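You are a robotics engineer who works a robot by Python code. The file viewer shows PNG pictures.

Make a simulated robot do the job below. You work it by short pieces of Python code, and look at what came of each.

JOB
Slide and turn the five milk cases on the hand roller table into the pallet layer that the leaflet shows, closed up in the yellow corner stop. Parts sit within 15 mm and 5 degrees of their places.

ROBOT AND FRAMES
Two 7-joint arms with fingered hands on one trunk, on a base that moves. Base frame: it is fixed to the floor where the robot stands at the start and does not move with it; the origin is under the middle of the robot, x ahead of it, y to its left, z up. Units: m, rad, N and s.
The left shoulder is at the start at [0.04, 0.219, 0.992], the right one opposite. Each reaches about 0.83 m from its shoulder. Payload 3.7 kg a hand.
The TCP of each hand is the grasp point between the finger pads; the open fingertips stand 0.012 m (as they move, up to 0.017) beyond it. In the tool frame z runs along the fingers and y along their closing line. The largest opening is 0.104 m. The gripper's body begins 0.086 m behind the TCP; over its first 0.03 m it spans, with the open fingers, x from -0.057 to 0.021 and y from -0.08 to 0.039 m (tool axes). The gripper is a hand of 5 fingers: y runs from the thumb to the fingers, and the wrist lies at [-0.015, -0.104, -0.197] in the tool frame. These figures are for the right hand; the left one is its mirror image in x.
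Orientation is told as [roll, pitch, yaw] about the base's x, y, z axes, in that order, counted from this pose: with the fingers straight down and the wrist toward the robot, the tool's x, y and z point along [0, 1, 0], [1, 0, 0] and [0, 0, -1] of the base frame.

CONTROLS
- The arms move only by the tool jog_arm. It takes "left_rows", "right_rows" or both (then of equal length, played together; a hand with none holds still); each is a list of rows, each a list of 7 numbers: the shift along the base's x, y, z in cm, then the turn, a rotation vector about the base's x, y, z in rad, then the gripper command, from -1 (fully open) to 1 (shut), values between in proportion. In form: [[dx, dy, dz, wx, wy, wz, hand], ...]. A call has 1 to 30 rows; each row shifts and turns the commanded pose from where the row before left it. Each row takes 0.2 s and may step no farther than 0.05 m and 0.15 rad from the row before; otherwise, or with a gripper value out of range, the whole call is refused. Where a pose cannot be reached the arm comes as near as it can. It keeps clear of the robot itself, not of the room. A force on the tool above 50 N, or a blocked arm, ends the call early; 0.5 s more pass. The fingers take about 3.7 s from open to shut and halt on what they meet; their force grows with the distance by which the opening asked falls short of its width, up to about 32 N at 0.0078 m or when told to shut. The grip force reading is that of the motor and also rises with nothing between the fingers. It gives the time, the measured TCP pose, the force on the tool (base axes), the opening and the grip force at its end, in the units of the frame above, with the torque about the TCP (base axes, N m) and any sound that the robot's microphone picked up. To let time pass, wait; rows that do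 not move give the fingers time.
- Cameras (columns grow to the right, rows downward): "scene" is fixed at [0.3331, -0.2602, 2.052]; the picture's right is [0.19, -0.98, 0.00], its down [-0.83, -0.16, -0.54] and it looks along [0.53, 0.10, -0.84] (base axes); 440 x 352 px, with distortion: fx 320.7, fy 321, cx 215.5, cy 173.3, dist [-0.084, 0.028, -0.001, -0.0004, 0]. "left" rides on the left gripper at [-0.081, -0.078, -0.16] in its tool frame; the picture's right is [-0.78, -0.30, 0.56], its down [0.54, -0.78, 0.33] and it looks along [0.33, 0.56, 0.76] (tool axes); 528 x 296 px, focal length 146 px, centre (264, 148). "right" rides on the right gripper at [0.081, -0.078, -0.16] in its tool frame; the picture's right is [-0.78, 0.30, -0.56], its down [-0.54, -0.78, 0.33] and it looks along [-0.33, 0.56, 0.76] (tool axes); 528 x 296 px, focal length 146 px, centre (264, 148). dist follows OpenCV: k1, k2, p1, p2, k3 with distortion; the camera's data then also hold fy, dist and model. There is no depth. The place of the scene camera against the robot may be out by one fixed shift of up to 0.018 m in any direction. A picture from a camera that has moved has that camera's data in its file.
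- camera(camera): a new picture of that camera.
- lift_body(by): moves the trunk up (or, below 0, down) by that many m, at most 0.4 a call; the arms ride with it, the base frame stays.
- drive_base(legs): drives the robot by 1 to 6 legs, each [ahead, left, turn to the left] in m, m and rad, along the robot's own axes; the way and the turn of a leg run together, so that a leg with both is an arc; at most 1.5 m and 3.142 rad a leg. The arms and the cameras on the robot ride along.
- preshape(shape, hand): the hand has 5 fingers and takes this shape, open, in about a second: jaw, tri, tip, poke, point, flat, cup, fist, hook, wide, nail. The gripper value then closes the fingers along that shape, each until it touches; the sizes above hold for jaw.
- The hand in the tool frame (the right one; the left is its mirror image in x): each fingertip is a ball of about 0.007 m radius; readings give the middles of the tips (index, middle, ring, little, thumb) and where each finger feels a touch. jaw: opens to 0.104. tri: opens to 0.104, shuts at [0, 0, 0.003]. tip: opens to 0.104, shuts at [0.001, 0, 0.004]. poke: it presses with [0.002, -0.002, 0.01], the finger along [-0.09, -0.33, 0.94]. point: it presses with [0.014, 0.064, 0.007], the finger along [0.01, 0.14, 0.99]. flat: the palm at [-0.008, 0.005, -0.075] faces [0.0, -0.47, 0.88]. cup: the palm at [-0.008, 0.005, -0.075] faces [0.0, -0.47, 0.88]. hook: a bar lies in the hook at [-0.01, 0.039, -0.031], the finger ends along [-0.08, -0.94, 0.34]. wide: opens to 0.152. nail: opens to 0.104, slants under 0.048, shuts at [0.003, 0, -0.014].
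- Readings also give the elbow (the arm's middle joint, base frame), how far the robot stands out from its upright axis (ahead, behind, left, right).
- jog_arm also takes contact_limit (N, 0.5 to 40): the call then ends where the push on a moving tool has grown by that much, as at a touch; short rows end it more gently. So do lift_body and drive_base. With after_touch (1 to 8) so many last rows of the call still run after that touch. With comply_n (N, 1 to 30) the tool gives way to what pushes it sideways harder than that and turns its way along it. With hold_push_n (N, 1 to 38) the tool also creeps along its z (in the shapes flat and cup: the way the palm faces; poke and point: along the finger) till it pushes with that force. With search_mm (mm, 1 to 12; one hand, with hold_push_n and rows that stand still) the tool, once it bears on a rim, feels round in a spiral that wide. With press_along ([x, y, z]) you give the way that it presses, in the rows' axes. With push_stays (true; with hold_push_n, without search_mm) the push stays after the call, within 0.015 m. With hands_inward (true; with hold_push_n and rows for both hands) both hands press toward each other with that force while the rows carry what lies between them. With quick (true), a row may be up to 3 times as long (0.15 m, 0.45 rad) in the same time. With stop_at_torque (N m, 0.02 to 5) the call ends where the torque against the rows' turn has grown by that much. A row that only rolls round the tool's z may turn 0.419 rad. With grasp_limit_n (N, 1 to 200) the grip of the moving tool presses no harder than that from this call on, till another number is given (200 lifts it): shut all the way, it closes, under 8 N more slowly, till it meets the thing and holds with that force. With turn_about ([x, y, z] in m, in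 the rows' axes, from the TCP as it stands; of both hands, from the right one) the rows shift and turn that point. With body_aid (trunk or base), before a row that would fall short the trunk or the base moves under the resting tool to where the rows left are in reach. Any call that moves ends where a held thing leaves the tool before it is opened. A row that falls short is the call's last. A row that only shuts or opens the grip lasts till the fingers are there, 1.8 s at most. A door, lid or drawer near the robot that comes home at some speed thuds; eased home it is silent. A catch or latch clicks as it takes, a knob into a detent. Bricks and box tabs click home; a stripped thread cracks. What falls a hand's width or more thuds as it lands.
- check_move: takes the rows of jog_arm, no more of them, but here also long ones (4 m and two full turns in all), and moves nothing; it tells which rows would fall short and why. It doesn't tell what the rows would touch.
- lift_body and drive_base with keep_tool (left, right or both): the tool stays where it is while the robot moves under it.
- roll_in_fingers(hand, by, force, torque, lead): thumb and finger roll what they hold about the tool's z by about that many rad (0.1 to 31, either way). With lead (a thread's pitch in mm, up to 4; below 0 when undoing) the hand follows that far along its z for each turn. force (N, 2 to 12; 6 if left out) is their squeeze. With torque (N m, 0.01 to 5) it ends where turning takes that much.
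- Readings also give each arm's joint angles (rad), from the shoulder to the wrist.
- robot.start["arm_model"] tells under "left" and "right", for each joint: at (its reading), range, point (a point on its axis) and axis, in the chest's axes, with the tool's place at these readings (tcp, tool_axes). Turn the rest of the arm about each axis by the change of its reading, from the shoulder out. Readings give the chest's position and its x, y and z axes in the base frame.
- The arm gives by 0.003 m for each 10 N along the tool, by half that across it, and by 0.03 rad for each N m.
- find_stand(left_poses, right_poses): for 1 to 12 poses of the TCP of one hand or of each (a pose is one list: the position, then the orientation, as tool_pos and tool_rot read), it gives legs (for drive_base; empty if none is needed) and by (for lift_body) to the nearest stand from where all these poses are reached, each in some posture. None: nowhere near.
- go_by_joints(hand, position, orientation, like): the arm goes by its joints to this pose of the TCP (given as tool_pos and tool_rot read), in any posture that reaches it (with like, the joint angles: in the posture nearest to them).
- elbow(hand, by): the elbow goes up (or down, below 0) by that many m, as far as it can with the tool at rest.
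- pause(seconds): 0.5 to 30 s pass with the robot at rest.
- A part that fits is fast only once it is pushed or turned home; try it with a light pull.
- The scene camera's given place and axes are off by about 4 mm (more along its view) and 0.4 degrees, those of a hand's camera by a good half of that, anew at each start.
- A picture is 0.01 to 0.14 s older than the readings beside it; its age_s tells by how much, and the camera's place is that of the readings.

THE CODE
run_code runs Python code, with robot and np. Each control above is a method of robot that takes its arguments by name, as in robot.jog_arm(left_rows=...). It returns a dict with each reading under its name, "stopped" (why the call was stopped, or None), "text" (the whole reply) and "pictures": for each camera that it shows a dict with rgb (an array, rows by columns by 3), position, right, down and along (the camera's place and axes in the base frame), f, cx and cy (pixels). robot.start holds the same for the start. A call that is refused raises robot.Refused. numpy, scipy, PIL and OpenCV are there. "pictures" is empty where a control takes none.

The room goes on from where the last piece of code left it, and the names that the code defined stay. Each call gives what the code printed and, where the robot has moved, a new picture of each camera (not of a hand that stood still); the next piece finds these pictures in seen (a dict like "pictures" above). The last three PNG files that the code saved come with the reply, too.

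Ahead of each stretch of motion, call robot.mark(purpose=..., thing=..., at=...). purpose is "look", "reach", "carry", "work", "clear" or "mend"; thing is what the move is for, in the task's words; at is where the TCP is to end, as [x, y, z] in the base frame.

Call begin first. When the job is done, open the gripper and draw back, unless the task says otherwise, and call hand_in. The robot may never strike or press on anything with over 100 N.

Request:
begin()

```text
The code runs in /workdir/runs/start0.
time_s: 0.0
left_tool_pos: [0.6014, 0.0581, 1.0968]
left_tool_rot: [0.002, 0.003, 0.001]
left_force: [-0.3, 0.0, -0.4]
left_ft_torque: [0.02, 0.02, -0.02]
left_finger_gap: 0.1035
left_gripper_force: 0.0
left_shape: jaw
left_fingertips: [[-0.0055, 0.0584, 0.0039], [0.0109, 0.0592, 0.004], [0.028, 0.0601, -0.0001], [0.043, 0.0578, -0.0186], [-0.0003, -0.0595, 0.0021]]
left_joint angles: [1.864, 0.068, -0.846, 0.913, 0.841, -1.841, 0.607]
left_elbow: [0.3384, 0.2271, 1.0968]
right_tool_pos: [0.4265, -0.3213, 1.0996]
right_tool_rot: [0.002, 0.001, 0.001]
right_force: [0.4, 0.5, 0.2]
right_ft_torque: [-0.01, 0.03, -0.01]
right_finger_gap: 0.1036
right_gripper_force: 0.1
right_shape: jaw
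right_fingertips: [[0.0057, 0.058, 0.0027], [-0.011, 0.0582, 0.0043], [-0.028, 0.059, 0.0002], [-0.0426, 0.0575, -0.0191], [0.0008, -0.0596, 0.0022]]
right_joint angles: [-0.012, 2.327, 0.483, 1.709, 2.133, -1.218, 0.459]
right_elbow: [0.0588, -0.4459, 1.2166]
trunk travel left (down, up): [-0.229, 0.242]
robot x, y, heading: [-0.0023, -0.0028, 0.001]
stands out: [0.677, 0.426, 0.303, 0.523]
chest position: [0.0018, -0.0022, 0.9911]
chest axes: [[1.0, 0.0, -0.0013], [0.0, 1.0, 0.0014], [0.0013, -0.0014, 1.0]]
at 0 s; pictures: scene, right, left
```

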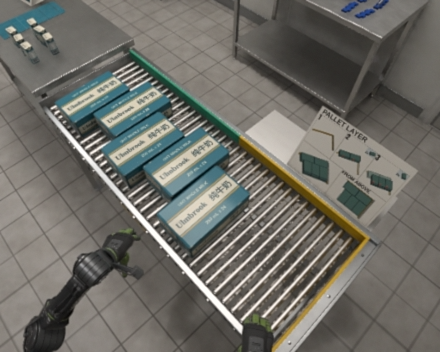

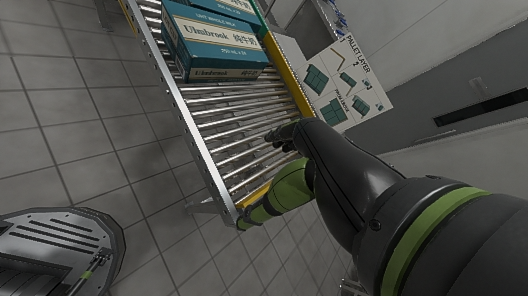

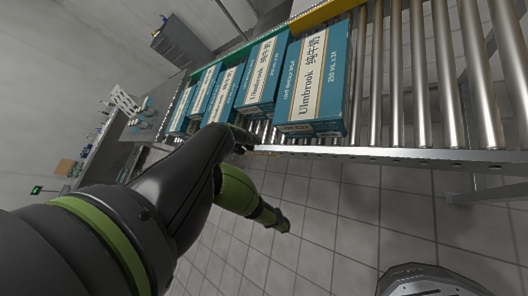

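```python
from PIL import Image
import cv2
print(robot.start.keys())
P=robot.start['pictures']
for k,v in P.items():
    print(k,{a:(b if a!='rgb' else b.shape) for a,b in v.items()})
im=P['scene']['rgb']
Image.fromarray(im).resize((1320,1056),Image.LANCZOS).save('scene_big.png')
Image.fromarray(im[95:235,280:425]).resize((1160,1120),Image.BICUBIC).save('leaf.png')
Image.fromarray(P['right']['rgb'][25:140,290:405]).resize((1035,1035),Image.BICUBIC).save('leaf2.png')
print(robot.start['arm_model'])
```

```text
dict_keys(['stopped', 'text', 'time_s', 'left_tool_pos', 'left_tool_rot', 'left_force', 'left_ft_torque', 'left_finger_gap', 'left_gripper_force', 'left_shape', 'left_fingertips', 'left_joint angles', 'left_elbow', 'right_tool_pos', 'right_tool_rot', 'right_force', 'right_ft_torque', 'right_finger_gap', 'right_gripper_force', 'right_shape', 'right_fingertips', 'right_joint angles', 'right_elbow', 'trunk travel left (down, up)', 'robot x, y, heading', 'stands out', 'chest position', 'chest axes', 'pictures', 'arm_model'])
scene {'position': array([ 0.3331, -0.2602,  2.052 ]), 'right': array([ 0.1869, -0.9824,  0.    ]), 'down': array([-0.8267, -0.1573, -0.5402]), 'along': array([ 0.5306,  0.101 , -0.8416]), 'f': 320.7, 'cx': 215.5, 'cy': 173.3, 'fy': 321.0, 'dist': array([-0.084 ,  0.028 , -0.001 , -0.0004,  0.    ]), 'model': 'radial', 'age_s': 0.062, 'rgb': (352, 440, 3)}
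right {'position': array([ 0.3495, -0.2409,  1.2598]), 'right': array([ 0.2967, -0.7757,  0.5569]), 'down': array([-0.7774, -0.5349, -0.3309]), 'along': array([ 0.5546, -0.3348, -0.7618]), 'f': 146.0, 'cx': 264.0, 'cy': 148.0, 'age_s': 0.029, 'rgb': (296, 528, 3)}
left {'position': array([ 0.5239, -0.0226,  1.2564]), 'right': array([-0.2965, -0.7755, -0.5574]), 'down': array([-0.7772,  0.5351, -0.3311]), 'along': array([ 0.5551,  0.335 , -0.7614]), 'f': 146.0, 'cx': 264.0, 'cy': 148.0, 'age_s': 0.048, 'rgb': (296, 528, 3)}
{'left': {'at': [1.86366, 0.06789, -0.84579, 0.91228, 0.84073, -1.84097, 0.60668], 'range': [[-1.15192, 2.96706], [-0.40143, 2.56563], [-2.56563, 2.56563], [0.03491, 2.51327], [-2.86234, 2.86234], [-2.00713, 2.00713], [-3.00197, 3.00197]], 'point': [[0.0388, 0.152, 0.0004], [0.0388, 0.2205, 0.0003], [0.1296, 0.227, 0.0278], [0.3388, 0.2273, 0.105], [0.3997, 0.1861, 0.1664], [0.4935, 0.077, 0.3041], [0.5266, 0.0769, 0.2602]], 'axis': [[0.0, -1.0, 0.0014], [-0.2899, 0.0013, 0.9571], [-0.9549, -0.0682, -0.2891], [0.26, -0.6627, -0.7023], [-0.4707, 0.5481, -0.6914], [-0.4548, -0.8223, -0.3422], [-0.603, 0.0015, 0.7977]], 'slides': [False, False, False, False, False, False, False], 'tcp': [0.5982, 0.0616, 0.107], 'tool_axes': [[-0.0001, 1.0, -0.002], [1.0, 0.0001, 0.0015], [0.0015, -0.002, -1.0]]}, 'right': {'at': [-0.01152, 2.32722, 0.48398, 1.70885, 2.13279, -1.21841, 0.45955], 'range': [[-1.15192, 2.96706], [-0.40143, 2.56563], [-2.56563, 2.56563], [0.03491, 2.51327], [-2.86234, 2.86234], [-2.00713, 2.00713], [-3.00197, 3.00197]], 'point': [[0.0388, -0.1492, 0.0008], [0.0388, -0.2178, 0.0009], [0.0394, -0.2869, 0.0663], [0.0588, -0.4418, 0.2255], [0.1437, -0.4162, 0.2617], [0.3188, -0.3333, 0.3077], [0.3519, -0.3333, 0.2638]], 'axis': [[0.0, -1.0, 0.0014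], [-0.9999, 0.0, 0.0102], [0.007, -0.7264, 0.6873], [-0.4586, 0.6084, 0.6477], [0.8792, 0.4167, 0.2311], [0.3538, -0.8957, 0.2692], [0.603, -0.0015, -0.7977]], 'slides': [False, False, False, False, False, False, False], 'tcp': [0.4235, -0.3186, 0.1106], 'tool_axes': [[0.0, 1.0, -0.0019], [1.0, 0.0, 0.0015], [0.0015, -0.0019, -1.0]]}}
at 0 s; pictures: scene_big.png, leaf.png, leaf2.png
```

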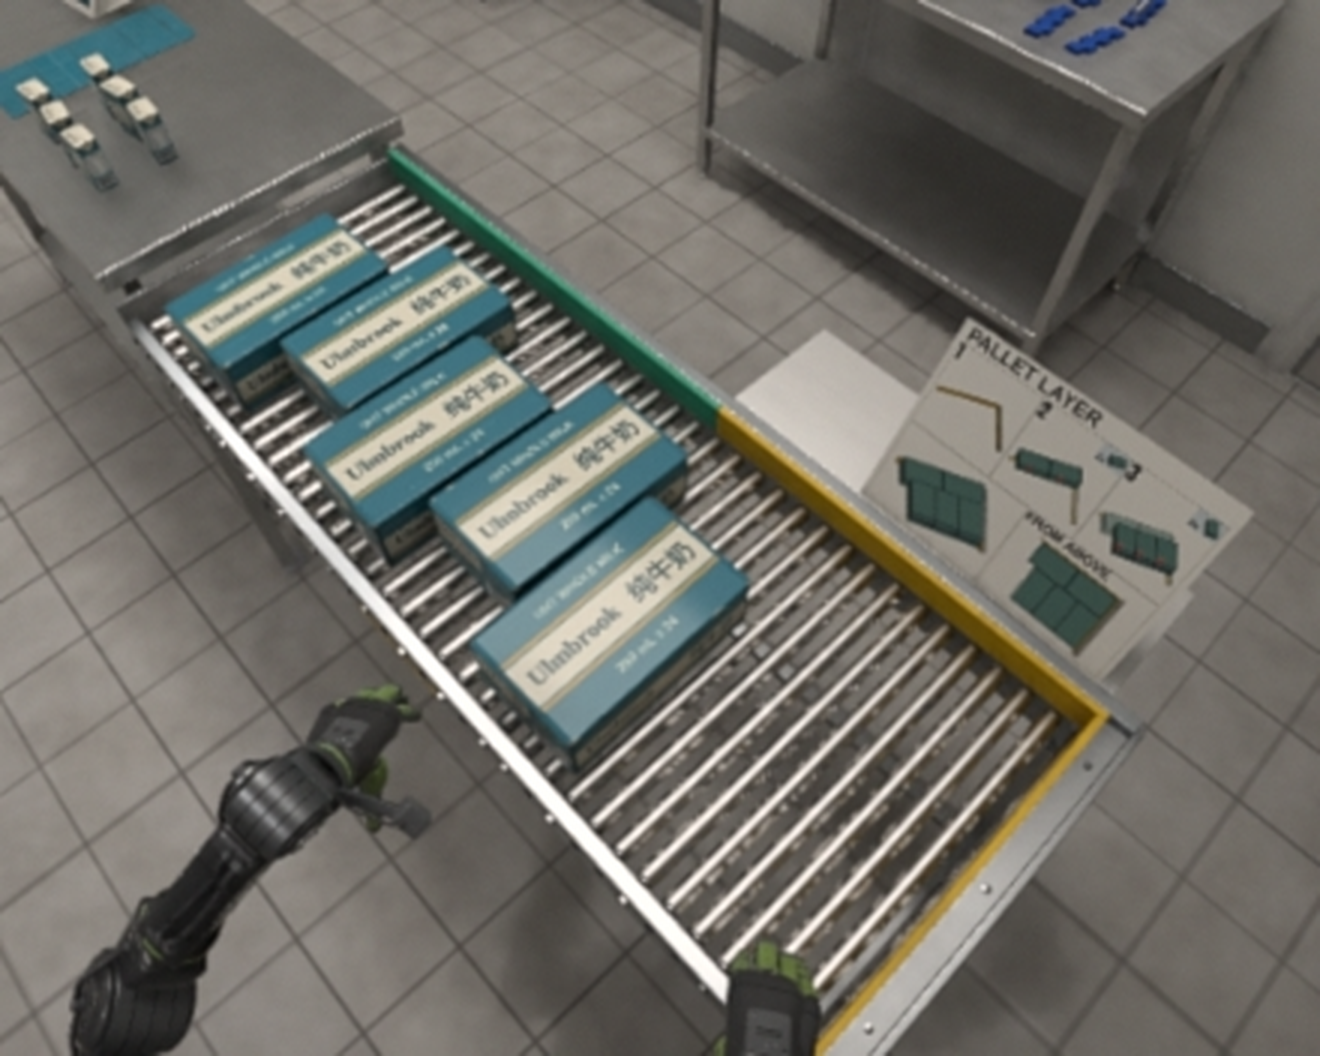

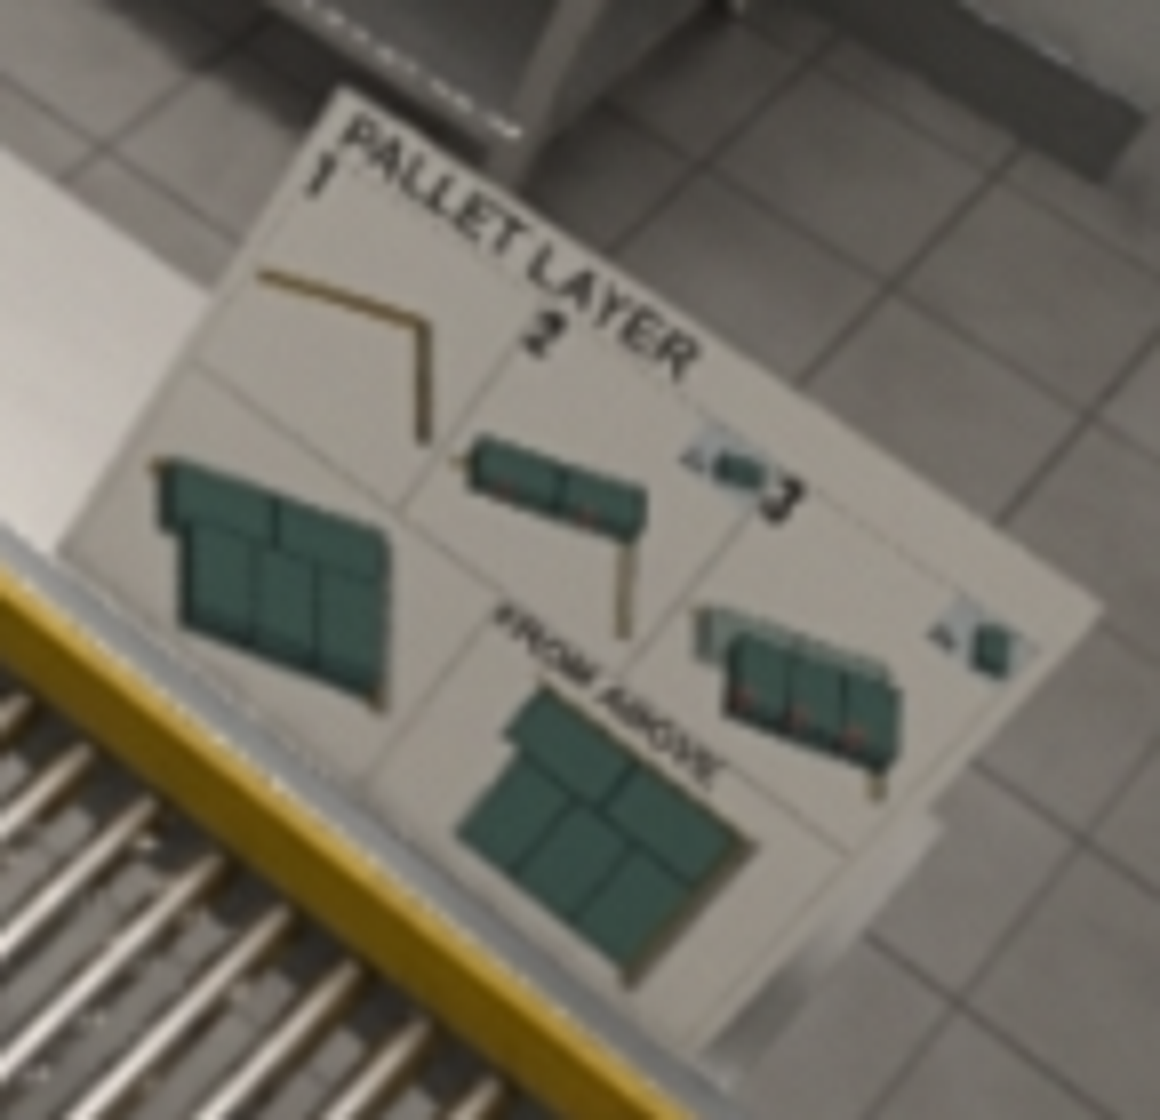

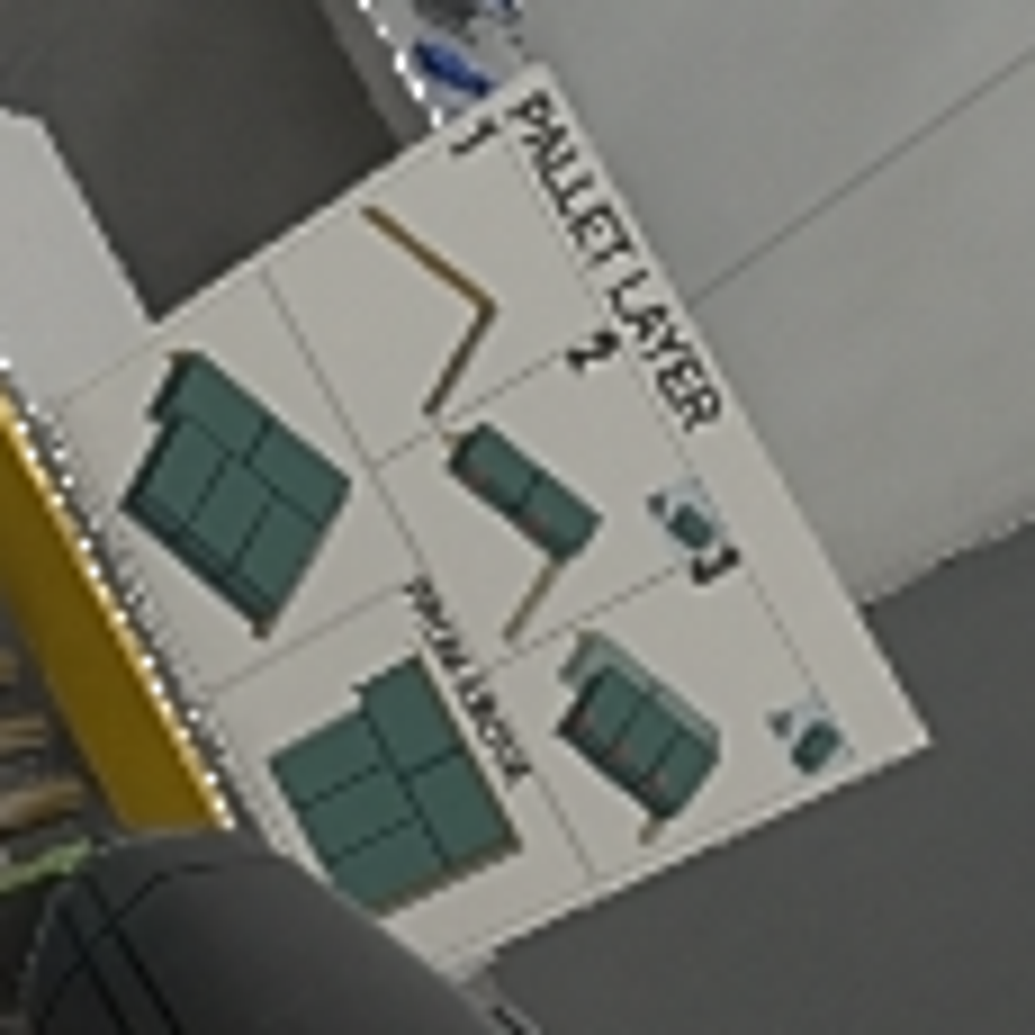

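```python
def ray(c,u,v):
    if 'dist' in c:
        K=np.array([[c['f'],0,c['cx']],[0,c['fy'],c['cy']],[0,0,1]])
        x,y=cv2.undistortPoints(np.array([[[u,v]]],float),K,np.array(c['dist'])).ravel()
    else:
        x,y=(u-c['cx'])/c['f'],(v-c['cy'])/c['f']
    d=x*np.array(c['right'])+y*np.array(c['down'])+np.array(c['along'])
    return np.array(c['position']),d/np.linalg.norm(d)
def onz(c,u,v,z):
    o,d=ray(c,u,v); return o+d*(z-o[2])/d[2]
def proj(c,p):
    p=np.atleast_2d(np.array(p,float))-c['position']
    X=np.stack([p@c['right'],p@c['down'],p@c['along']],1)
    x=X[:,0]/X[:,2];y=X[:,1]/X[:,2]
    if 'dist' in c:
        k1,k2,p1,p2,k3=c['dist'];r2=x*x+y*y;g=1+k1*r2+k2*r2**2+k3*r2**3
        x,y=x*g+2*p1*x*y+p2*(r2+2*x*x),y*g+p1*(r2+2*y*y)+2*p2*x*y
    uv=np.stack([x*c['f']+c['cx'],y*c.get('fy',c['f'])+c['cy']],1)
    uv[X[:,2]<=0.01]=-1e4
    return uv
def tri(obs):
    A=np.zeros((3,3));b=np.zeros(3);R=[]
    for c,u,v in obs:
        o,d=ray(c,u,v);M=np.eye(3)-np.outer(d,d);A+=M;b+=M@o;R.append((o,M))
    p=np.linalg.solve(A,b)
    return p,[float(np.linalg.norm(M@(p-o))) for o,M in R]
from PIL import ImageDraw
def crop(c,u0,v0,u1,v1,s,name,step=10,pts=None):
    im=Image.fromarray(c['rgb'][v0:v1,u0:u1]).resize(((u1-u0)*s,(v1-v0)*s),Image.BICUBIC)
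    d=ImageDraw.Draw(im)
    for u in range((u0+step-1)//step*step,u1,step):
        x=(u-u0+.5)*s; d.line([(x,0),(x,8)],fill=(255,0,0)); d.text((x+2,8),str(u),fill=(255,255,0))
        for v in range((v0+step-1)//step*step,v1,step):
            y=(v-v0+.5)*s; d.ellipse([x-1,y-1,x+1,y+1],fill=(255,0,0))
    for v in range((v0+step-1)//step*step,v1,step):
        y=(v-v0+.5)*s; d.line([(0,y),(8,y)],fill=(255,0,0)); d.text((10,y-5),str(v),fill=(255,255,0))
    if pts is not None:
        for poly in pts:
            q=proj(c,poly); q=[((a-u0+.5)*s,(b-v0+.5)*s) for a,b in q]
            if len(q)>1: d.line(q,fill=(255,0,255),width=1)
            else: d.ellipse([q[0][0]-3,q[0][1]-3,q[0][0]+3,q[0][1]+3],outline=(255,0,255))
    im.save(name)
# average several frames for less grain
def avg(cam,n=6):
    L=[robot.camera(camera=cam)['pictures'][cam] for i in range(n)]
    c=dict(L[-1]); c['rgb']=np.mean([l['rgb'].astype(float) for l in L],0).round().astype(np.uint8); return c
S0=avg('scene');R0=avg('right');L0=avg('left')
crop(S0,130,120,400,352,5,'a.png')
crop(R0,130,0,330,240,5,'b.png')
crop(L0,150,0,400,170,5,'c.png')
```

```text
at 0 s; pictures: a.png, b.png, c.png
```

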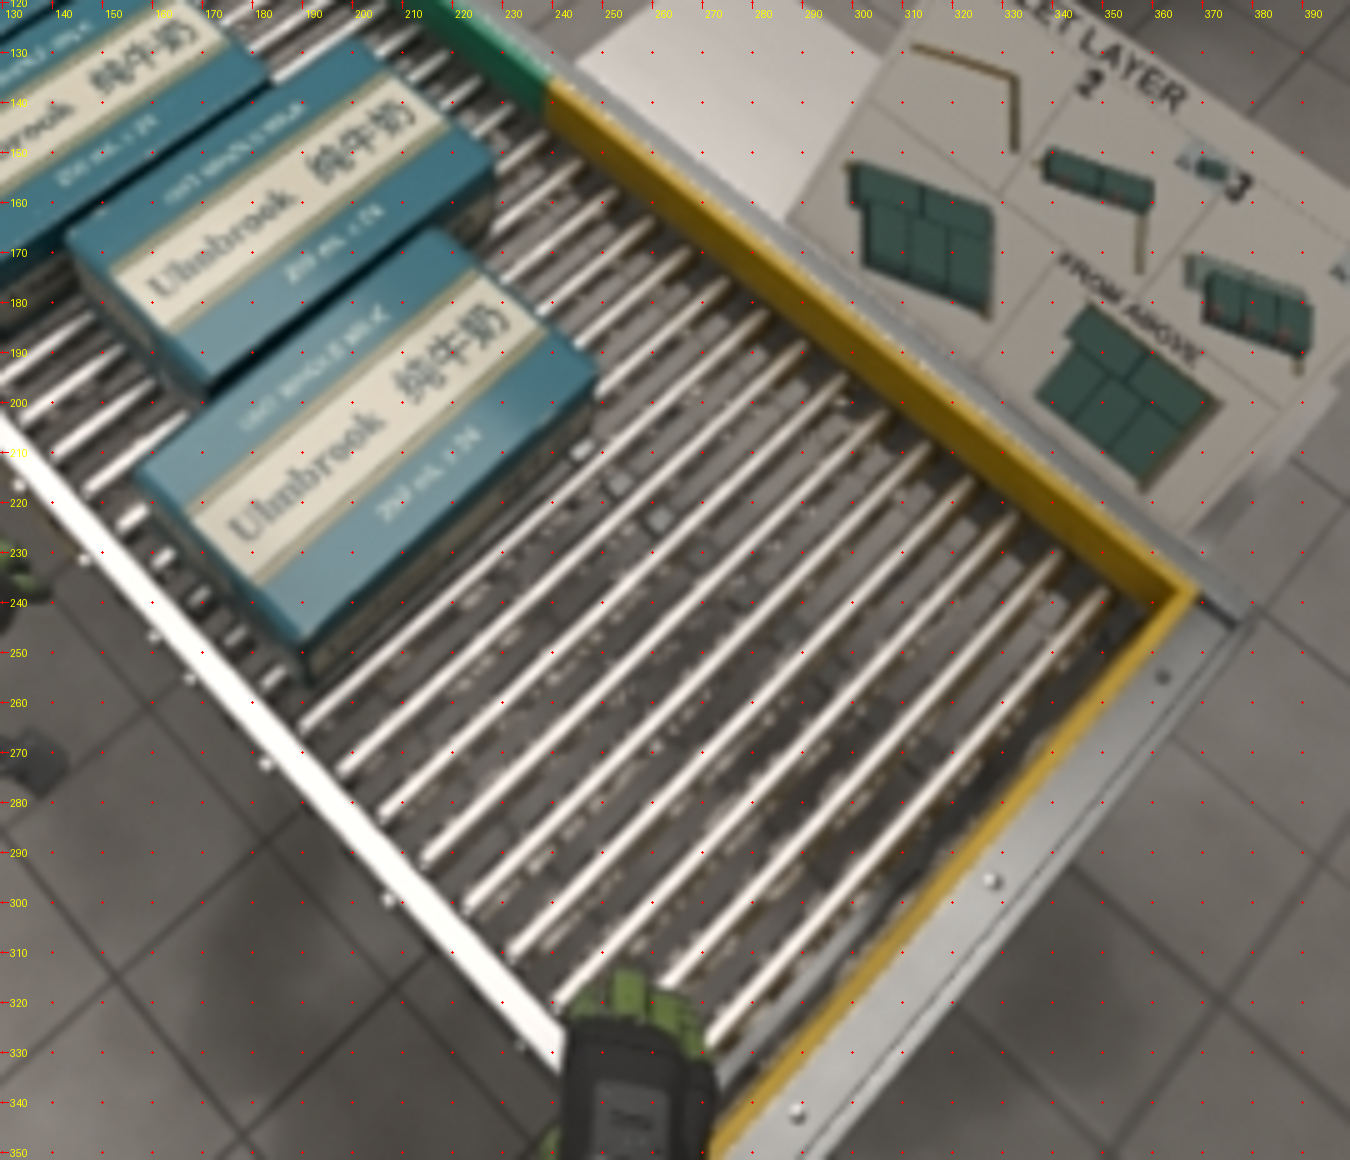

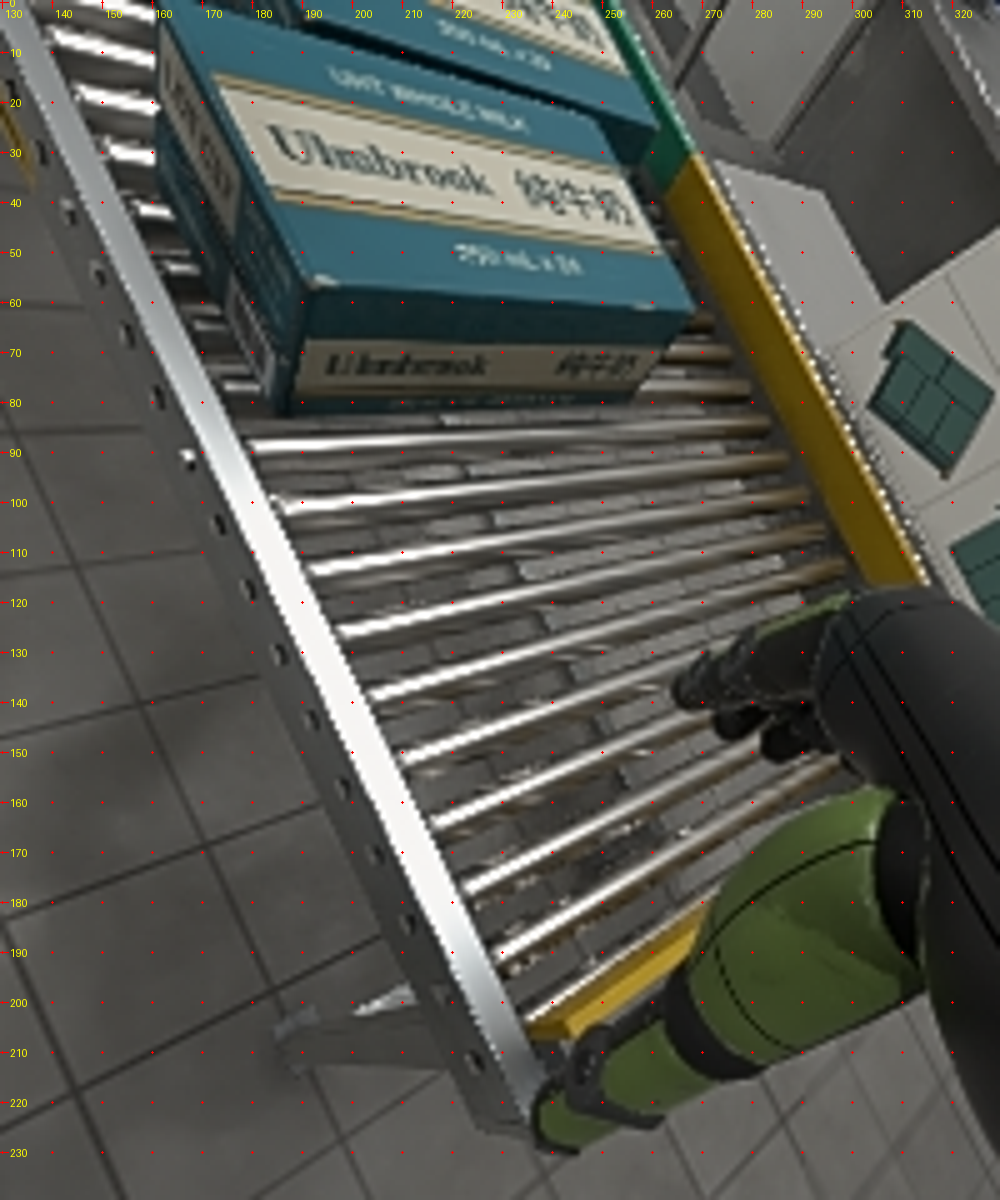

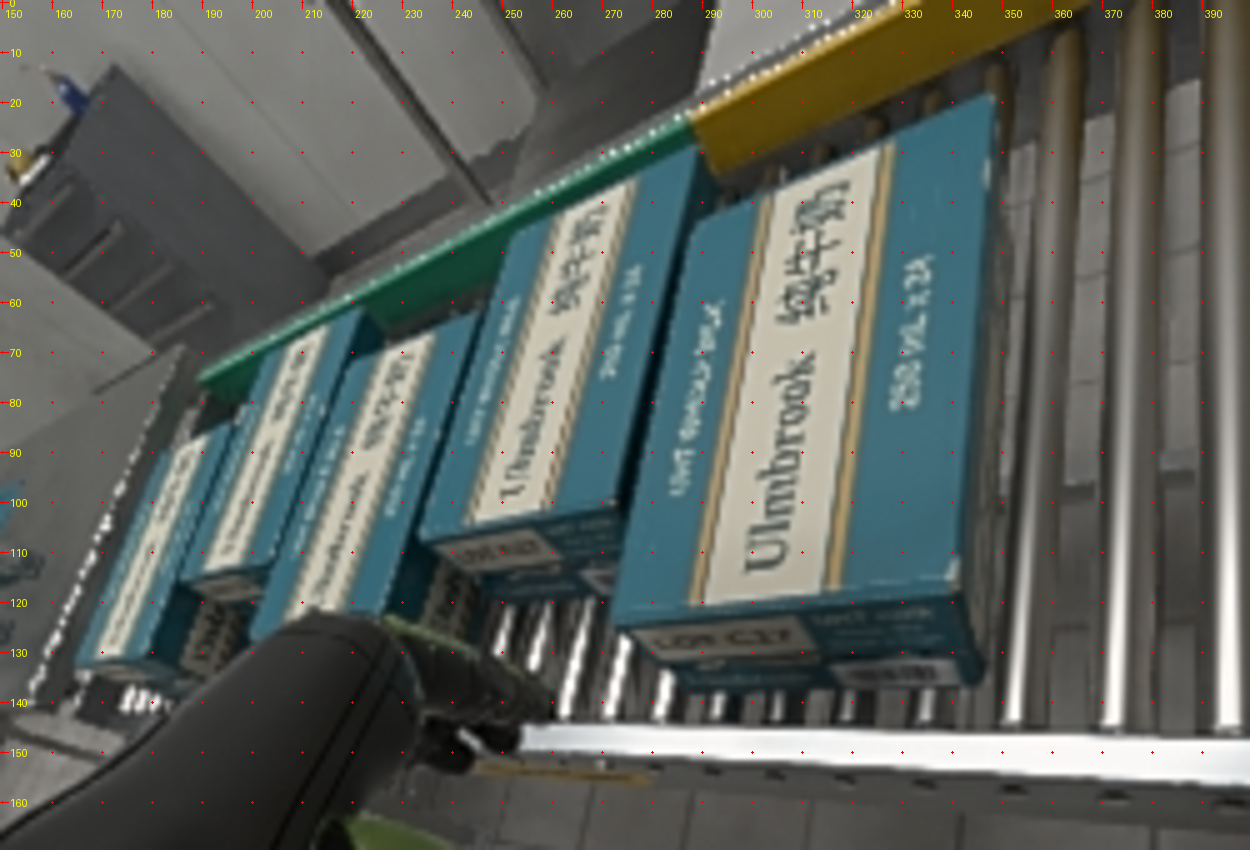

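```python
np.set_printoptions(precision=4,suppress=True)
pts={'nl':[(S0,156.3,213),(R0,162,3),(L0,272,124)],
'nr':[(S0,190,247.8),(R0,189.7,56.7),(L0,341.5,116.5)],
'fr':[(S0,249.3,194),(R0,268.5,61.3),(L0,348.5,18)],
'fl':[(S0,215.8,164.3),(R0,247.3,23),(L0,288,44.5)],
'nrb':[(S0,191,257),(R0,186,82.5),(L0,345,136.5)],
'ytop':[(S0,239,137.5),(R0,267.5,30.5),(L0,288,24)],
'ybot':[(S0,238.5,144.5),(R0,262.3,38.5),(L0,293,34.5)],
}
T={}
for k,o in pts.items():
    T[k],e=tri(o); print(k,T[k],np.round(e,4), tri(o[1:])[0])
for a,b in [('nl','nr'),('nr','fr'),('fr','fl'),('fl','nl')]:
    d=T[b]-T[a];print(a,b,np.linalg.norm(d),np.degrees(np.arctan2(d[1],d[0])))
crop(S0,30,30,260,220,6,'a.png')
crop(L0,330,0,528,296,4,'c.png')
```

```text
nl [0.8274 0.0715 0.9132] [0.0018 0.0038 0.005 ] [0.8355 0.0759 0.9067]
nr [ 0.7099 -0.0877  0.924 ] [0.006  0.0061 0.004 ] [ 0.7098 -0.0846  0.9252]
fr [ 0.973  -0.2707  0.926 ] [0.0062 0.0049 0.0015] [ 0.9672 -0.2658  0.9303]
fl [ 1.0882 -0.1138  0.9244] [0.0039 0.005  0.0019] [ 1.0774 -0.1119  0.9298]
nrb [ 0.7142 -0.0848  0.8113] [0.0058 0.0018 0.0043] [ 0.7185 -0.082   0.8077]
ytop [ 1.2885 -0.185   0.8799] [0.0054 0.0052 0.0016] [ 1.2755 -0.1814  0.8858]
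ybot [ 1.2844 -0.1851  0.8314] [0.0064 0.0064 0.0002] [ 1.2643 -0.1805  0.8415]
nl nr 0.19812966477787636 -126.4073076957518
nr fr 0.32050923187851815 -34.824905219312754
fr fl 0.19468148997861087 53.736687485607675
fl nl 0.3201377424519794 144.61190430293786
at 0 s; pictures: a.png, c.png
```

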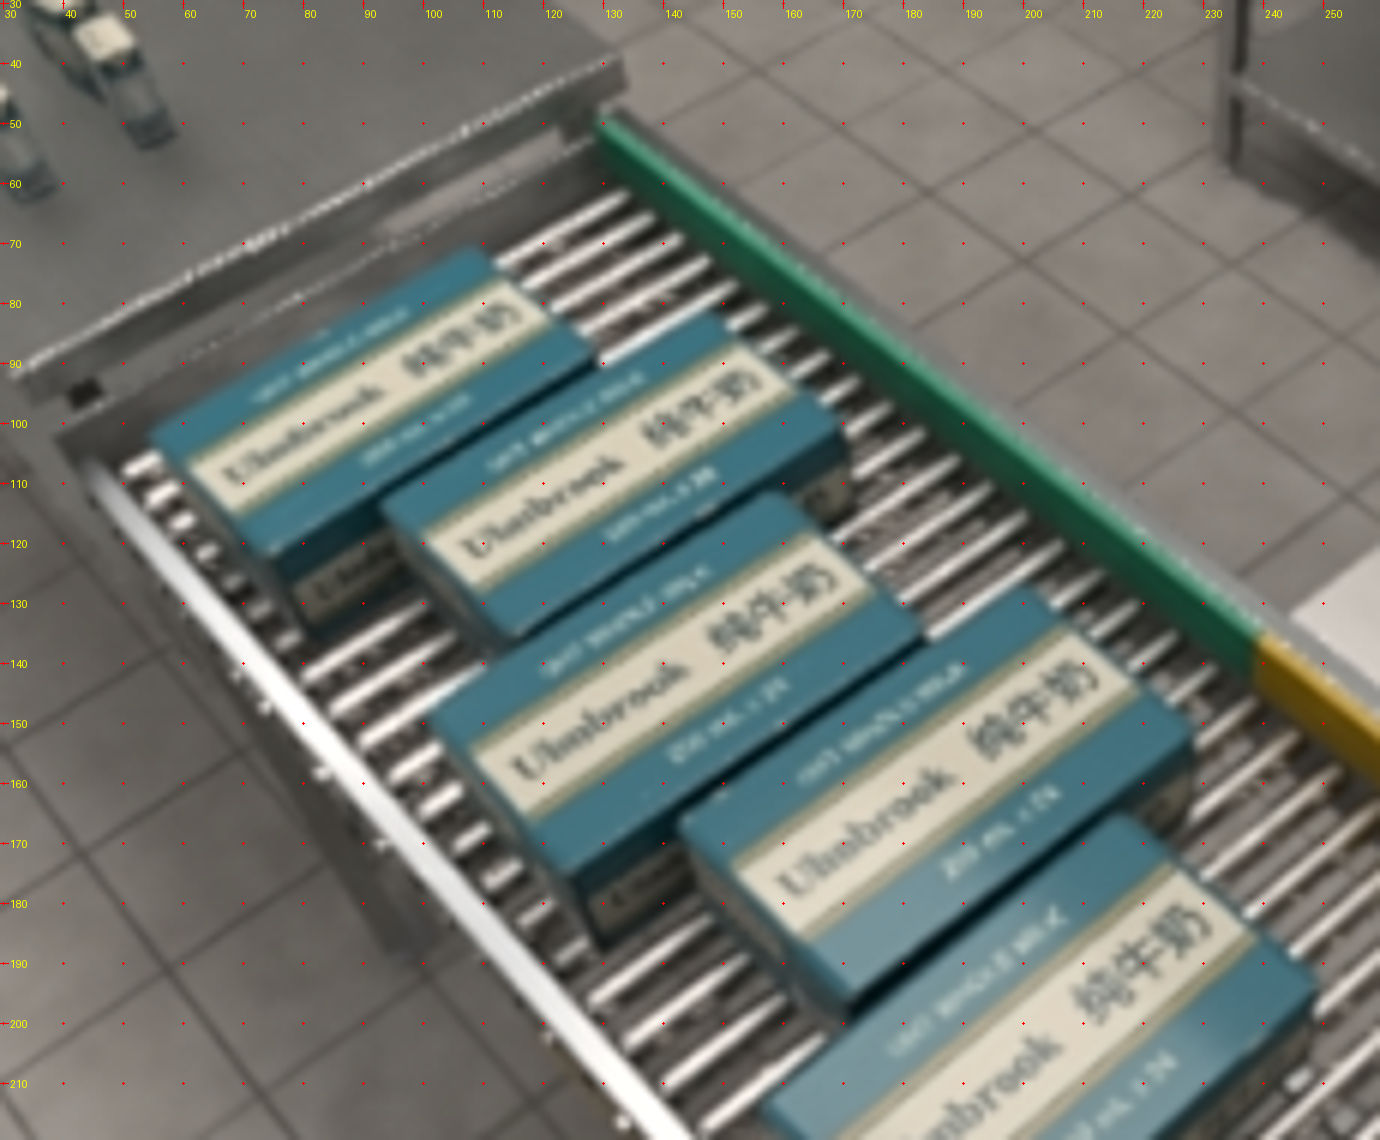

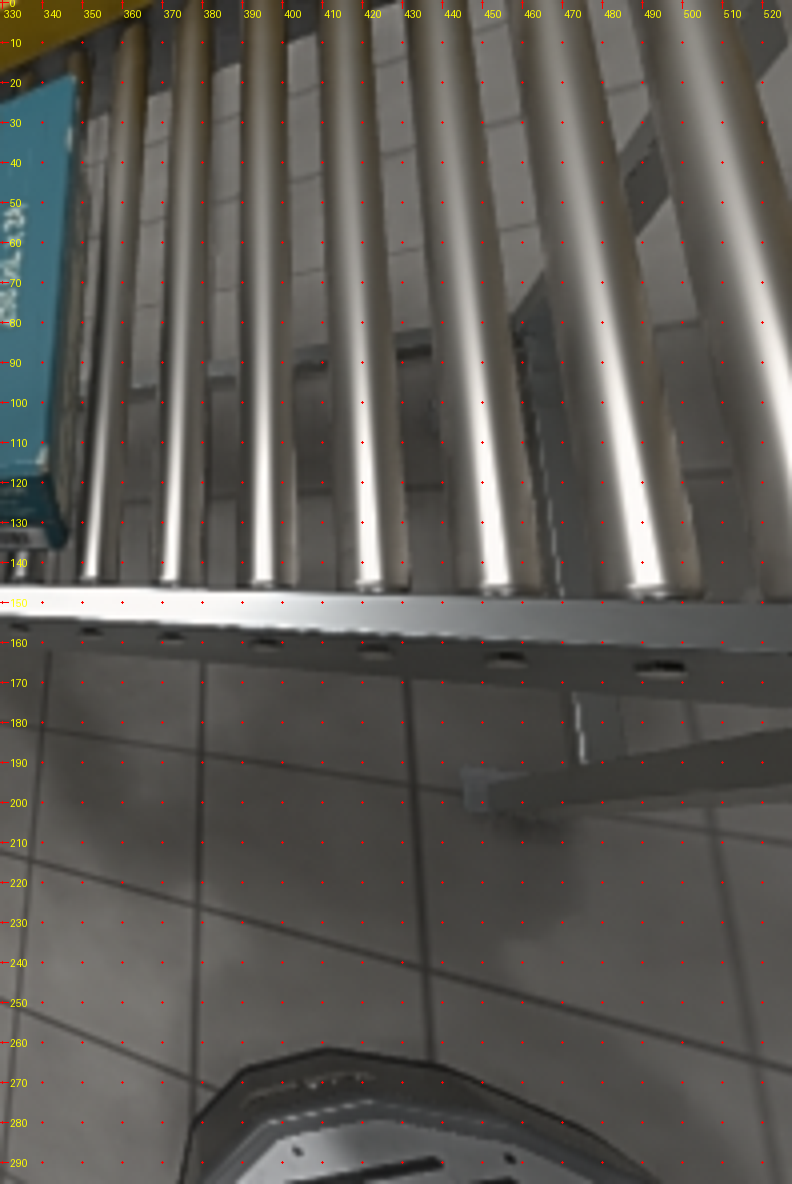

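```python
for z in (0.88,):
    g=[onz(S0,*p,z) for p in [(128.5,50.5),(239,137.5),(365.3,238.3),(270.5,348)]]
    print(np.array(g))
    for a,b in [(0,2),(1,2),(3,2)]:
        d=g[b]-g[a];print(np.linalg.norm(d),np.degrees(np.arctan2(d[1],d[0])))
g2=[onz(S0,*p,0.81) for p in [(47,108),(130,203.5),(242,325)]]
print(np.array(g2));d=g2[2]-g2[0];print(np.degrees(np.arctan2(d[1],d[0])))
g3=[onz(R0,*p,0.81) for p in [(135,0),(178.5,89),(234,203)]]
print(np.array(g3));d=g3[2]-g3[0];print(np.degrees(np.arctan2(d[1],d[0])))
g3=[onz(L0,*p,0.81) for p in [(255,144),(528,150.5)]]
print(np.array(g3));d=g3[1]-g3[0];print(np.degrees(np.arctan2(d[1],d[0])))
```

```text
[[ 1.8185  0.5435  0.88  ]
 [ 1.2881 -0.1905  0.88  ]
 [ 0.8844 -0.7527  0.88  ]
 [ 0.4365 -0.4244  0.88  ]]
1.5976796431578482 -125.78075419518511
0.6921111425824418 -125.68205851046561
0.5552771935490511 -36.235639020707694
[[ 1.3585  0.8682  0.81  ]
 [ 0.8925  0.2263  0.81  ]
 [ 0.4995 -0.3253  0.81  ]]
-125.74508032493014
[[ 0.8787  0.1964  0.81  ]
 [ 0.6771 -0.0827  0.81  ]
 [ 0.4397 -0.4103  0.81  ]]
-125.8883574855616
[[ 0.8936  0.2063  0.81  ]
 [ 0.5253 -0.2887  0.81  ]]
-126.65158264594898
at 0 s; pictures: none, as the robot has not moved
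```

```python
TH=np.radians(-35.85)
EA=np.array([np.cos(TH),np.sin(TH),0]);EB=np.array([-np.sin(TH),np.cos(TH),0]);EZ=np.array([0,0,1.])
RT=np.stack([EA,EB,EZ],1)
O=np.array([0.8844,-0.7527,0])
def W(p): return O+np.array(p,float)@RT.T
def Tb(p): return (np.array(p,float)-O)@RT
def topdown(c,z,name,ar=(-0.75,0.15),br=(-0.15,1.7),s=750,polys=None,grid=0.1):
    a=np.arange(ar[1],ar[0],-1/s);b=np.arange(br[1],br[0],-1/s)
    A,B=np.meshgrid(a,b,indexing='ij')
    uv=proj(c,W(np.stack([A.ravel(),B.ravel(),np.full(A.size,z)],1))).astype(np.float32)
    im=cv2.remap(c['rgb'],uv[:,0].reshape(A.shape),uv[:,1].reshape(A.shape),cv2.INTER_CUBIC)
    I=Image.fromarray(im);d=ImageDraw.Draw(I)
    f=lambda p:((br[1]-p[1])*s,(ar[1]-p[0])*s)
    for x in np.arange(np.ceil(ar[0]/grid)*grid,ar[1],grid):
        d.text((2,f((x,0))[1]-5),'%.2f'%x,fill=(255,255,0))
        for y in np.arange(np.ceil(br[0]/grid)*grid,br[1],grid):
            u,v=f((x,y));d.ellipse([u-1,v-1,u+1,v+1],fill=(255,0,0))
    for y in np.arange(np.ceil(br[0]/grid)*grid,br[1],grid): d.text((f((0,y))[0]-10,2),'%.2f'%y,fill=(255,255,0))
    for p in polys or []: d.line([f(q) for q in p],fill=(255,0,255),width=1)
    if name: I.save(name)
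    return im
topdown(S0,0.925,'a.png')
cs={'A':[(156.3,213),(190,247.8),(249.3,194),(215.8,164.3)],
'B':[(142,166),(170.5,196.5),(228.5,151),(200.5,126.5)],
'C':[(100,148),(123.5,176),(183.5,135),(158.5,111)],
'D':[(92.5,113),(113.5,136),(170,100.5),(147,81)],
'E':[(54,101.5),(74,122.5),(129.5,87.5),(108.5,70)]}
for k,v in cs.items():
    q=np.array([Tb(onz(S0,*p,0.925)) for p in v]);print(k,q[:,:2].round(3).tolist(),q.mean(0))
print('robot',Tb([0,0,0]),'rail',Tb(g2),Tb(g3),Tb(g))
print(Tb(robot.start['left_tool_pos']),Tb(robot.start['right_tool_pos']))
# base outline on floor from hand cameras
for z in (0.1,0.2,0.3):
  print(z,[onz(L0,*p,z)[:2] for p in [(377,285),(390,267),(411,262),(441,266),(492,295)]],[onz(R0,*p,z)[:2] for p in [(0,217),(30,209),(80,206),(110,215),(123,230),(124,260),(107,295)]])
```

```text
A [[-0.531, 0.627], [-0.528, 0.431], [-0.208, 0.437], [-0.206, 0.634]] [-0.3684  0.5324  0.925 ]
B [[-0.441, 0.844], [-0.445, 0.646], [-0.118, 0.647], [-0.113, 0.836]] [-0.2791  0.7431  0.925 ]
C [[-0.52, 1.052], [-0.527, 0.856], [-0.203, 0.851], [-0.194, 1.048]] [-0.361   0.9518  0.925 ]
D [[-0.433, 1.26], [-0.438, 1.068], [-0.109, 1.065], [-0.107, 1.258]] [-0.2717  1.1627  0.925 ]
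E [[-0.534, 1.467], [-0.53, 1.27], [-0.201, 1.282], [-0.204, 1.475]] [-0.3671  1.3735  0.925 ]
robot [-1.1577  0.0921  0.    ] rail [[-0.565   1.5915  0.81  ]
 [-0.5668  0.7982  0.81  ]
 [-0.5623  0.121   0.81  ]] [[-0.5542  0.7827  0.81  ]
 [-0.5628  0.1658  0.81  ]] [[-0.002   1.5977  0.88  ]
 [-0.0021  0.6921  0.88  ]
 [-0.      0.      0.88  ]
 [-0.5553  0.0038  0.88  ]]
[-0.7042  0.4915  1.0968] [-0.6238  0.0815  1.0996]
0.1 [array([0.2134, 0.1596]), array([0.2683, 0.0553]), array([ 0.2677, -0.0431]), array([ 0.2305, -0.1397]), array([ 0.1176, -0.2211])] [array([0.1391, 0.2501]), array([0.1905, 0.2023]), array([0.2563, 0.072 ]), array([ 0.2606, -0.0571]), array([ 0.2179, -0.152 ]), array([ 0.1053, -0.2419]), array([-0.0252, -0.2678])]
0.2 [array([0.2403, 0.1439]), array([0.2904, 0.0486]), array([ 0.2899, -0.0413]), array([ 0.2559, -0.1296]), array([ 0.1528, -0.2039])] [array([0.1572, 0.2078]), array([0.2042, 0.164 ]), array([0.2644, 0.045 ]), array([ 0.2682, -0.0729]), array([ 0.2292, -0.1596]), array([ 0.1264, -0.2418]), array([ 0.0071, -0.2654])]
0.3 [array([0.2671, 0.1281]), array([0.3125, 0.0418]), array([ 0.312 , -0.0395]), array([ 0.2813, -0.1195]), array([ 0.1879, -0.1867])] [array([0.1754, 0.1654]), array([0.2179, 0.1258]), array([0.2724, 0.018 ]), array([ 0.2759, -0.0888]), array([ 0.2406, -0.1673]), array([ 0.1474, -0.2417]), array([ 0.0394, -0.2631])]
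at 0 s; pictures: a.png
```

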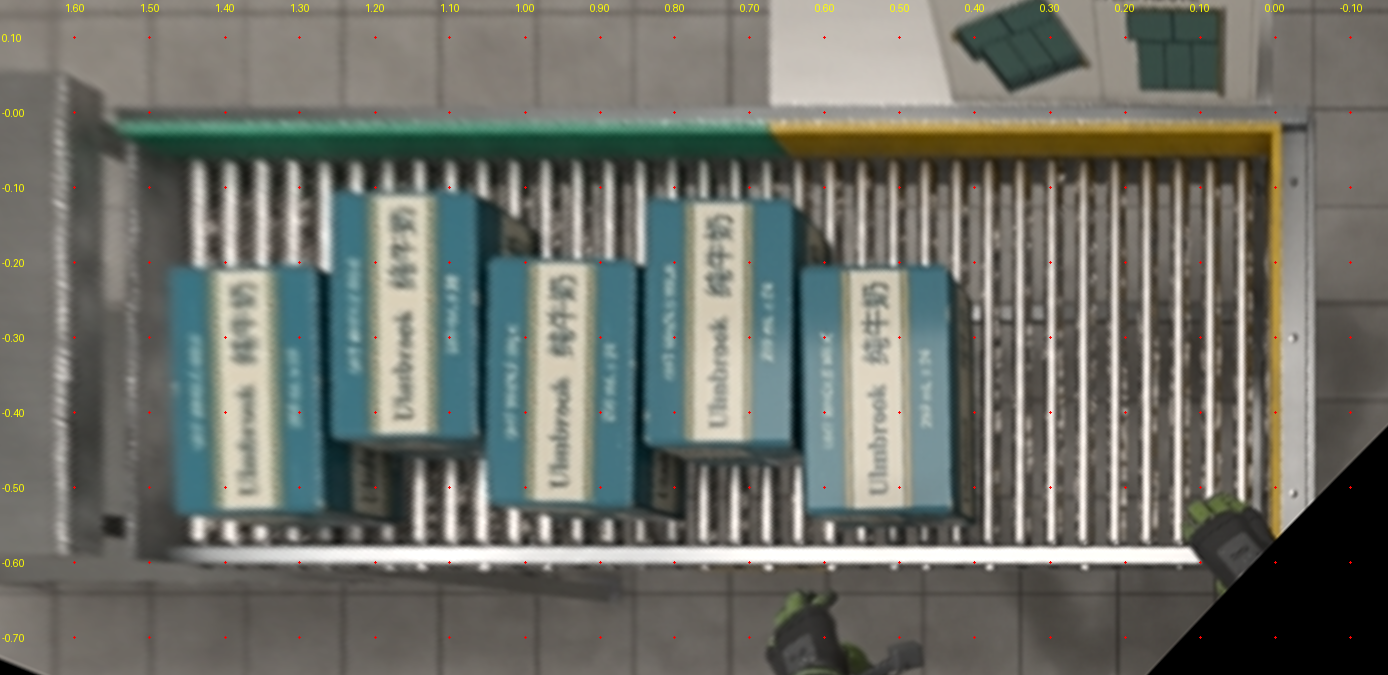

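```python
S1=avg('scene',20);R1=avg('right',20)
def rect(c,q,name,wh=(1200,900)):
    H=cv2.getPerspectiveTransform(np.float32(q),np.float32([[0,0],[wh[0],0],[wh[0],wh[1]],[0,wh[1]]]))
    im=cv2.warpPerspective(c['rgb'],H,wh,flags=cv2.INTER_LANCZOS4).astype(float)
    im=np.clip(im*1.35,0,255).astype(np.uint8)
    Image.fromarray(im).save(name)
rect(S1,[(322,105),(417.5,170.5),(366,227),(286.5,163.5)],'a.png')
rect(R1,[(350,31.5),(393,107),(330,137),(294,70)],'b.png')
```

```text
at 0 s; pictures: a.png, b.png
```

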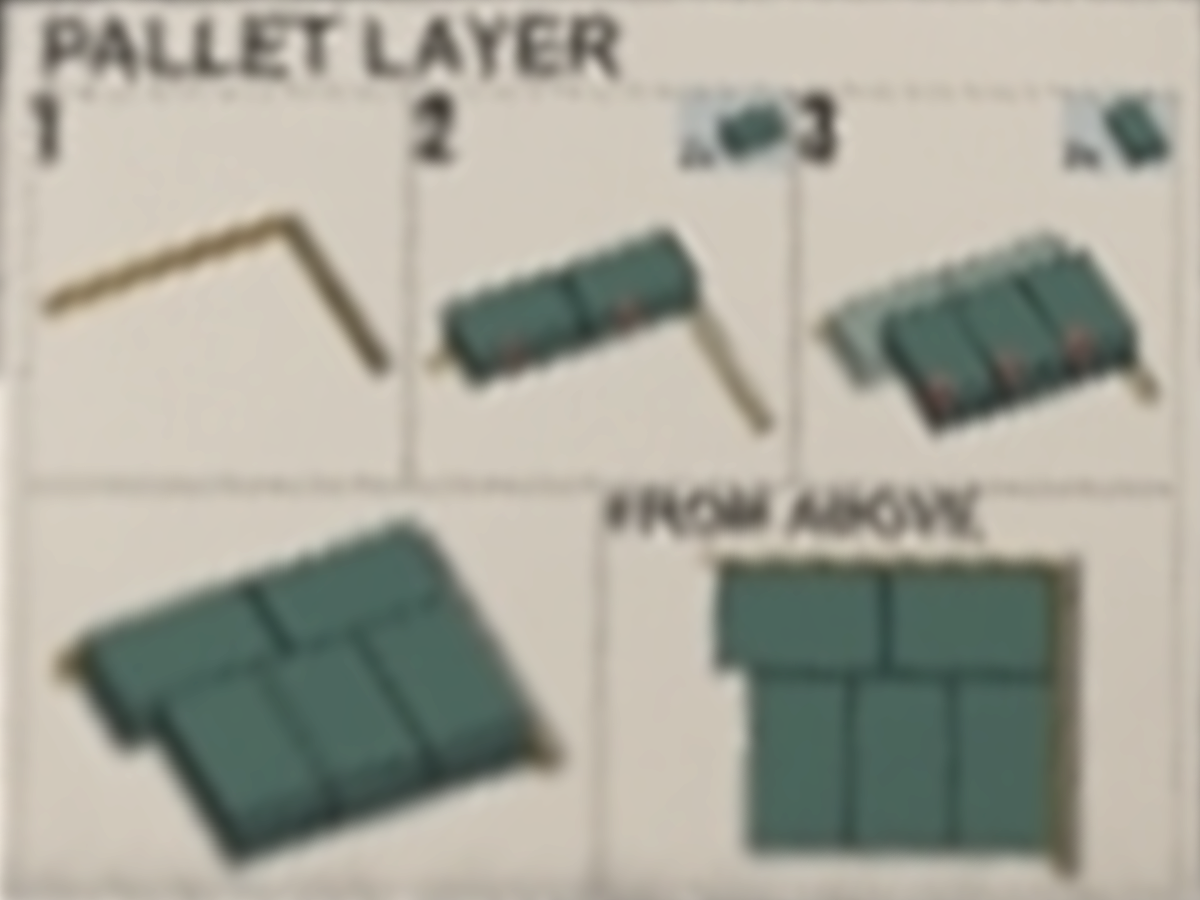

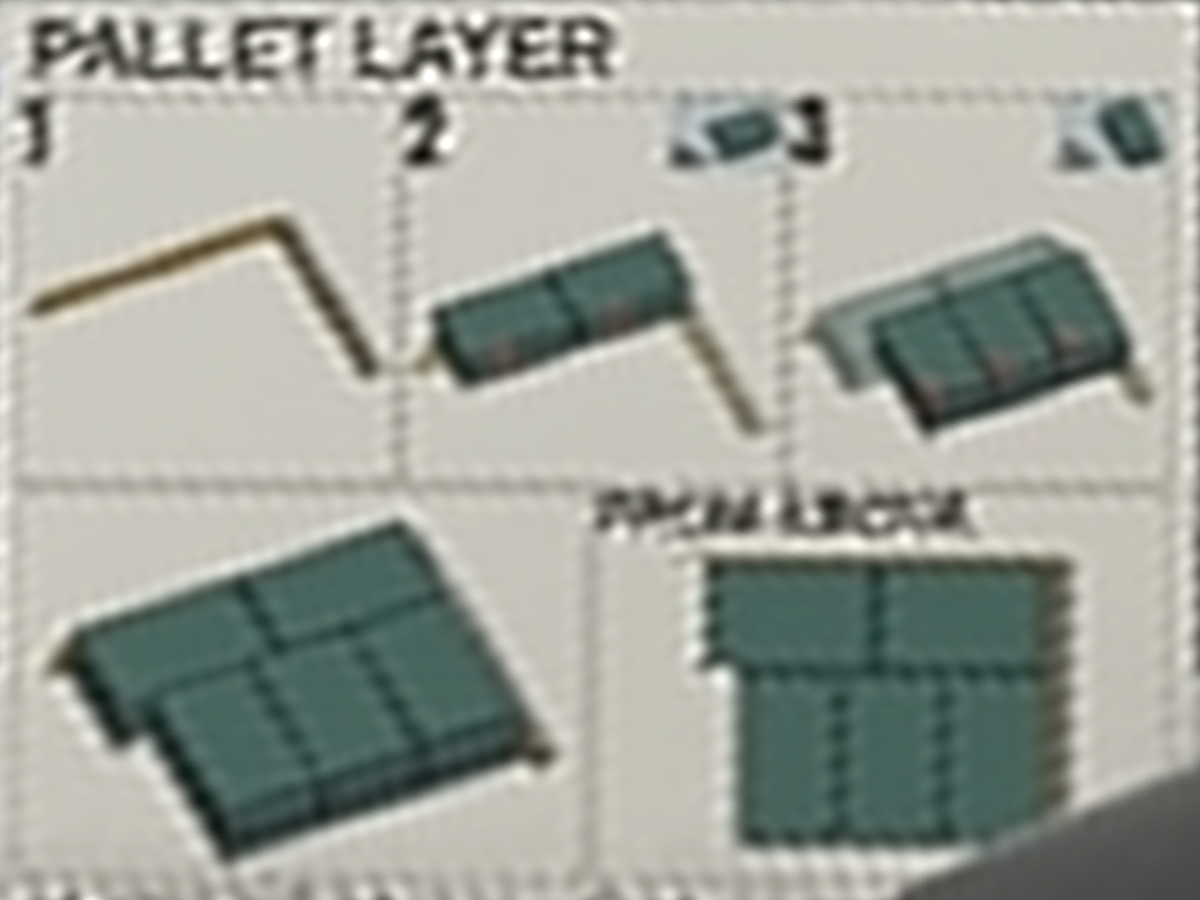

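```python
robot.mark(purpose="reach",thing="first milk case",at=W([-0.575,0.60,0.83]).tolist())
r=robot.preshape(shape='fist',hand='left')
r=robot.preshape(shape='fist',hand='right')
print(r['text'])
S1=avg('scene');R1=avg('right');L1=avg('left')
crop(S1,0,200,300,352,4,'a.png')
crop(R1,0,100,400,296,3,'b.png',step=20)
```

```text
time_s: 3.2
left_tool_pos: [0.6013, 0.0578, 1.0968]
left_tool_rot: [0.004, 0.003, 0.001]
left_force: [0.0, 0.5, 0.3]
left_ft_torque: [-0.01, 0.01, 0.05]
left_finger_gap: 0.0961
left_gripper_force: 0.1
left_shape: fist
left_fingertips: [[-0.0058, -0.0052, -0.0584], [0.0103, -0.0073, -0.0565], [0.0254, -0.0099, -0.0636], [0.0376, -0.011, -0.0673], [-0.0198, 0.0175, -0.0194]]
left_joint angles: [1.864, 0.066, -0.846, 0.909, 0.841, -1.841, 0.606]
left_elbow: [0.34, 0.2243, 1.0982]
right_tool_pos: [0.4262, -0.3216, 1.0994]
right_tool_rot: [0.002, 0.001, 0.001]
right_force: [-0.7, -0.4, 0.3]
right_ft_torque: [-0.03, -0.03, 0.01]
right_finger_gap: 0.0
right_gripper_force: 0.1
right_shape: fist
right_fingertips: [[0.0047, -0.0056, -0.054], [-0.0093, -0.0071, -0.0563], [-0.0251, -0.0098, -0.0584], [-0.0377, -0.0106, -0.0608], [0.0206, 0.0201, -0.0193]]
right_joint angles: [-0.01, 2.327, 0.483, 1.709, 2.133, -1.218, 0.459]
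right_elbow: [0.058, -0.4431, 1.2147]
trunk travel left (down, up): [-0.229, 0.242]
robot x, y, heading: [-0.0023, -0.0028, 0.001]
stands out: [0.644, 0.426, 0.303, 0.524]
chest position: [0.0017, -0.0022, 0.9911]
chest axes: [[1.0, 0.0, -0.0012], [0.0, 1.0, 0.0014], [0.0012, -0.0014, 1.0]]
at 3 s; pictures: scene, right, left, a.png, b.png
```

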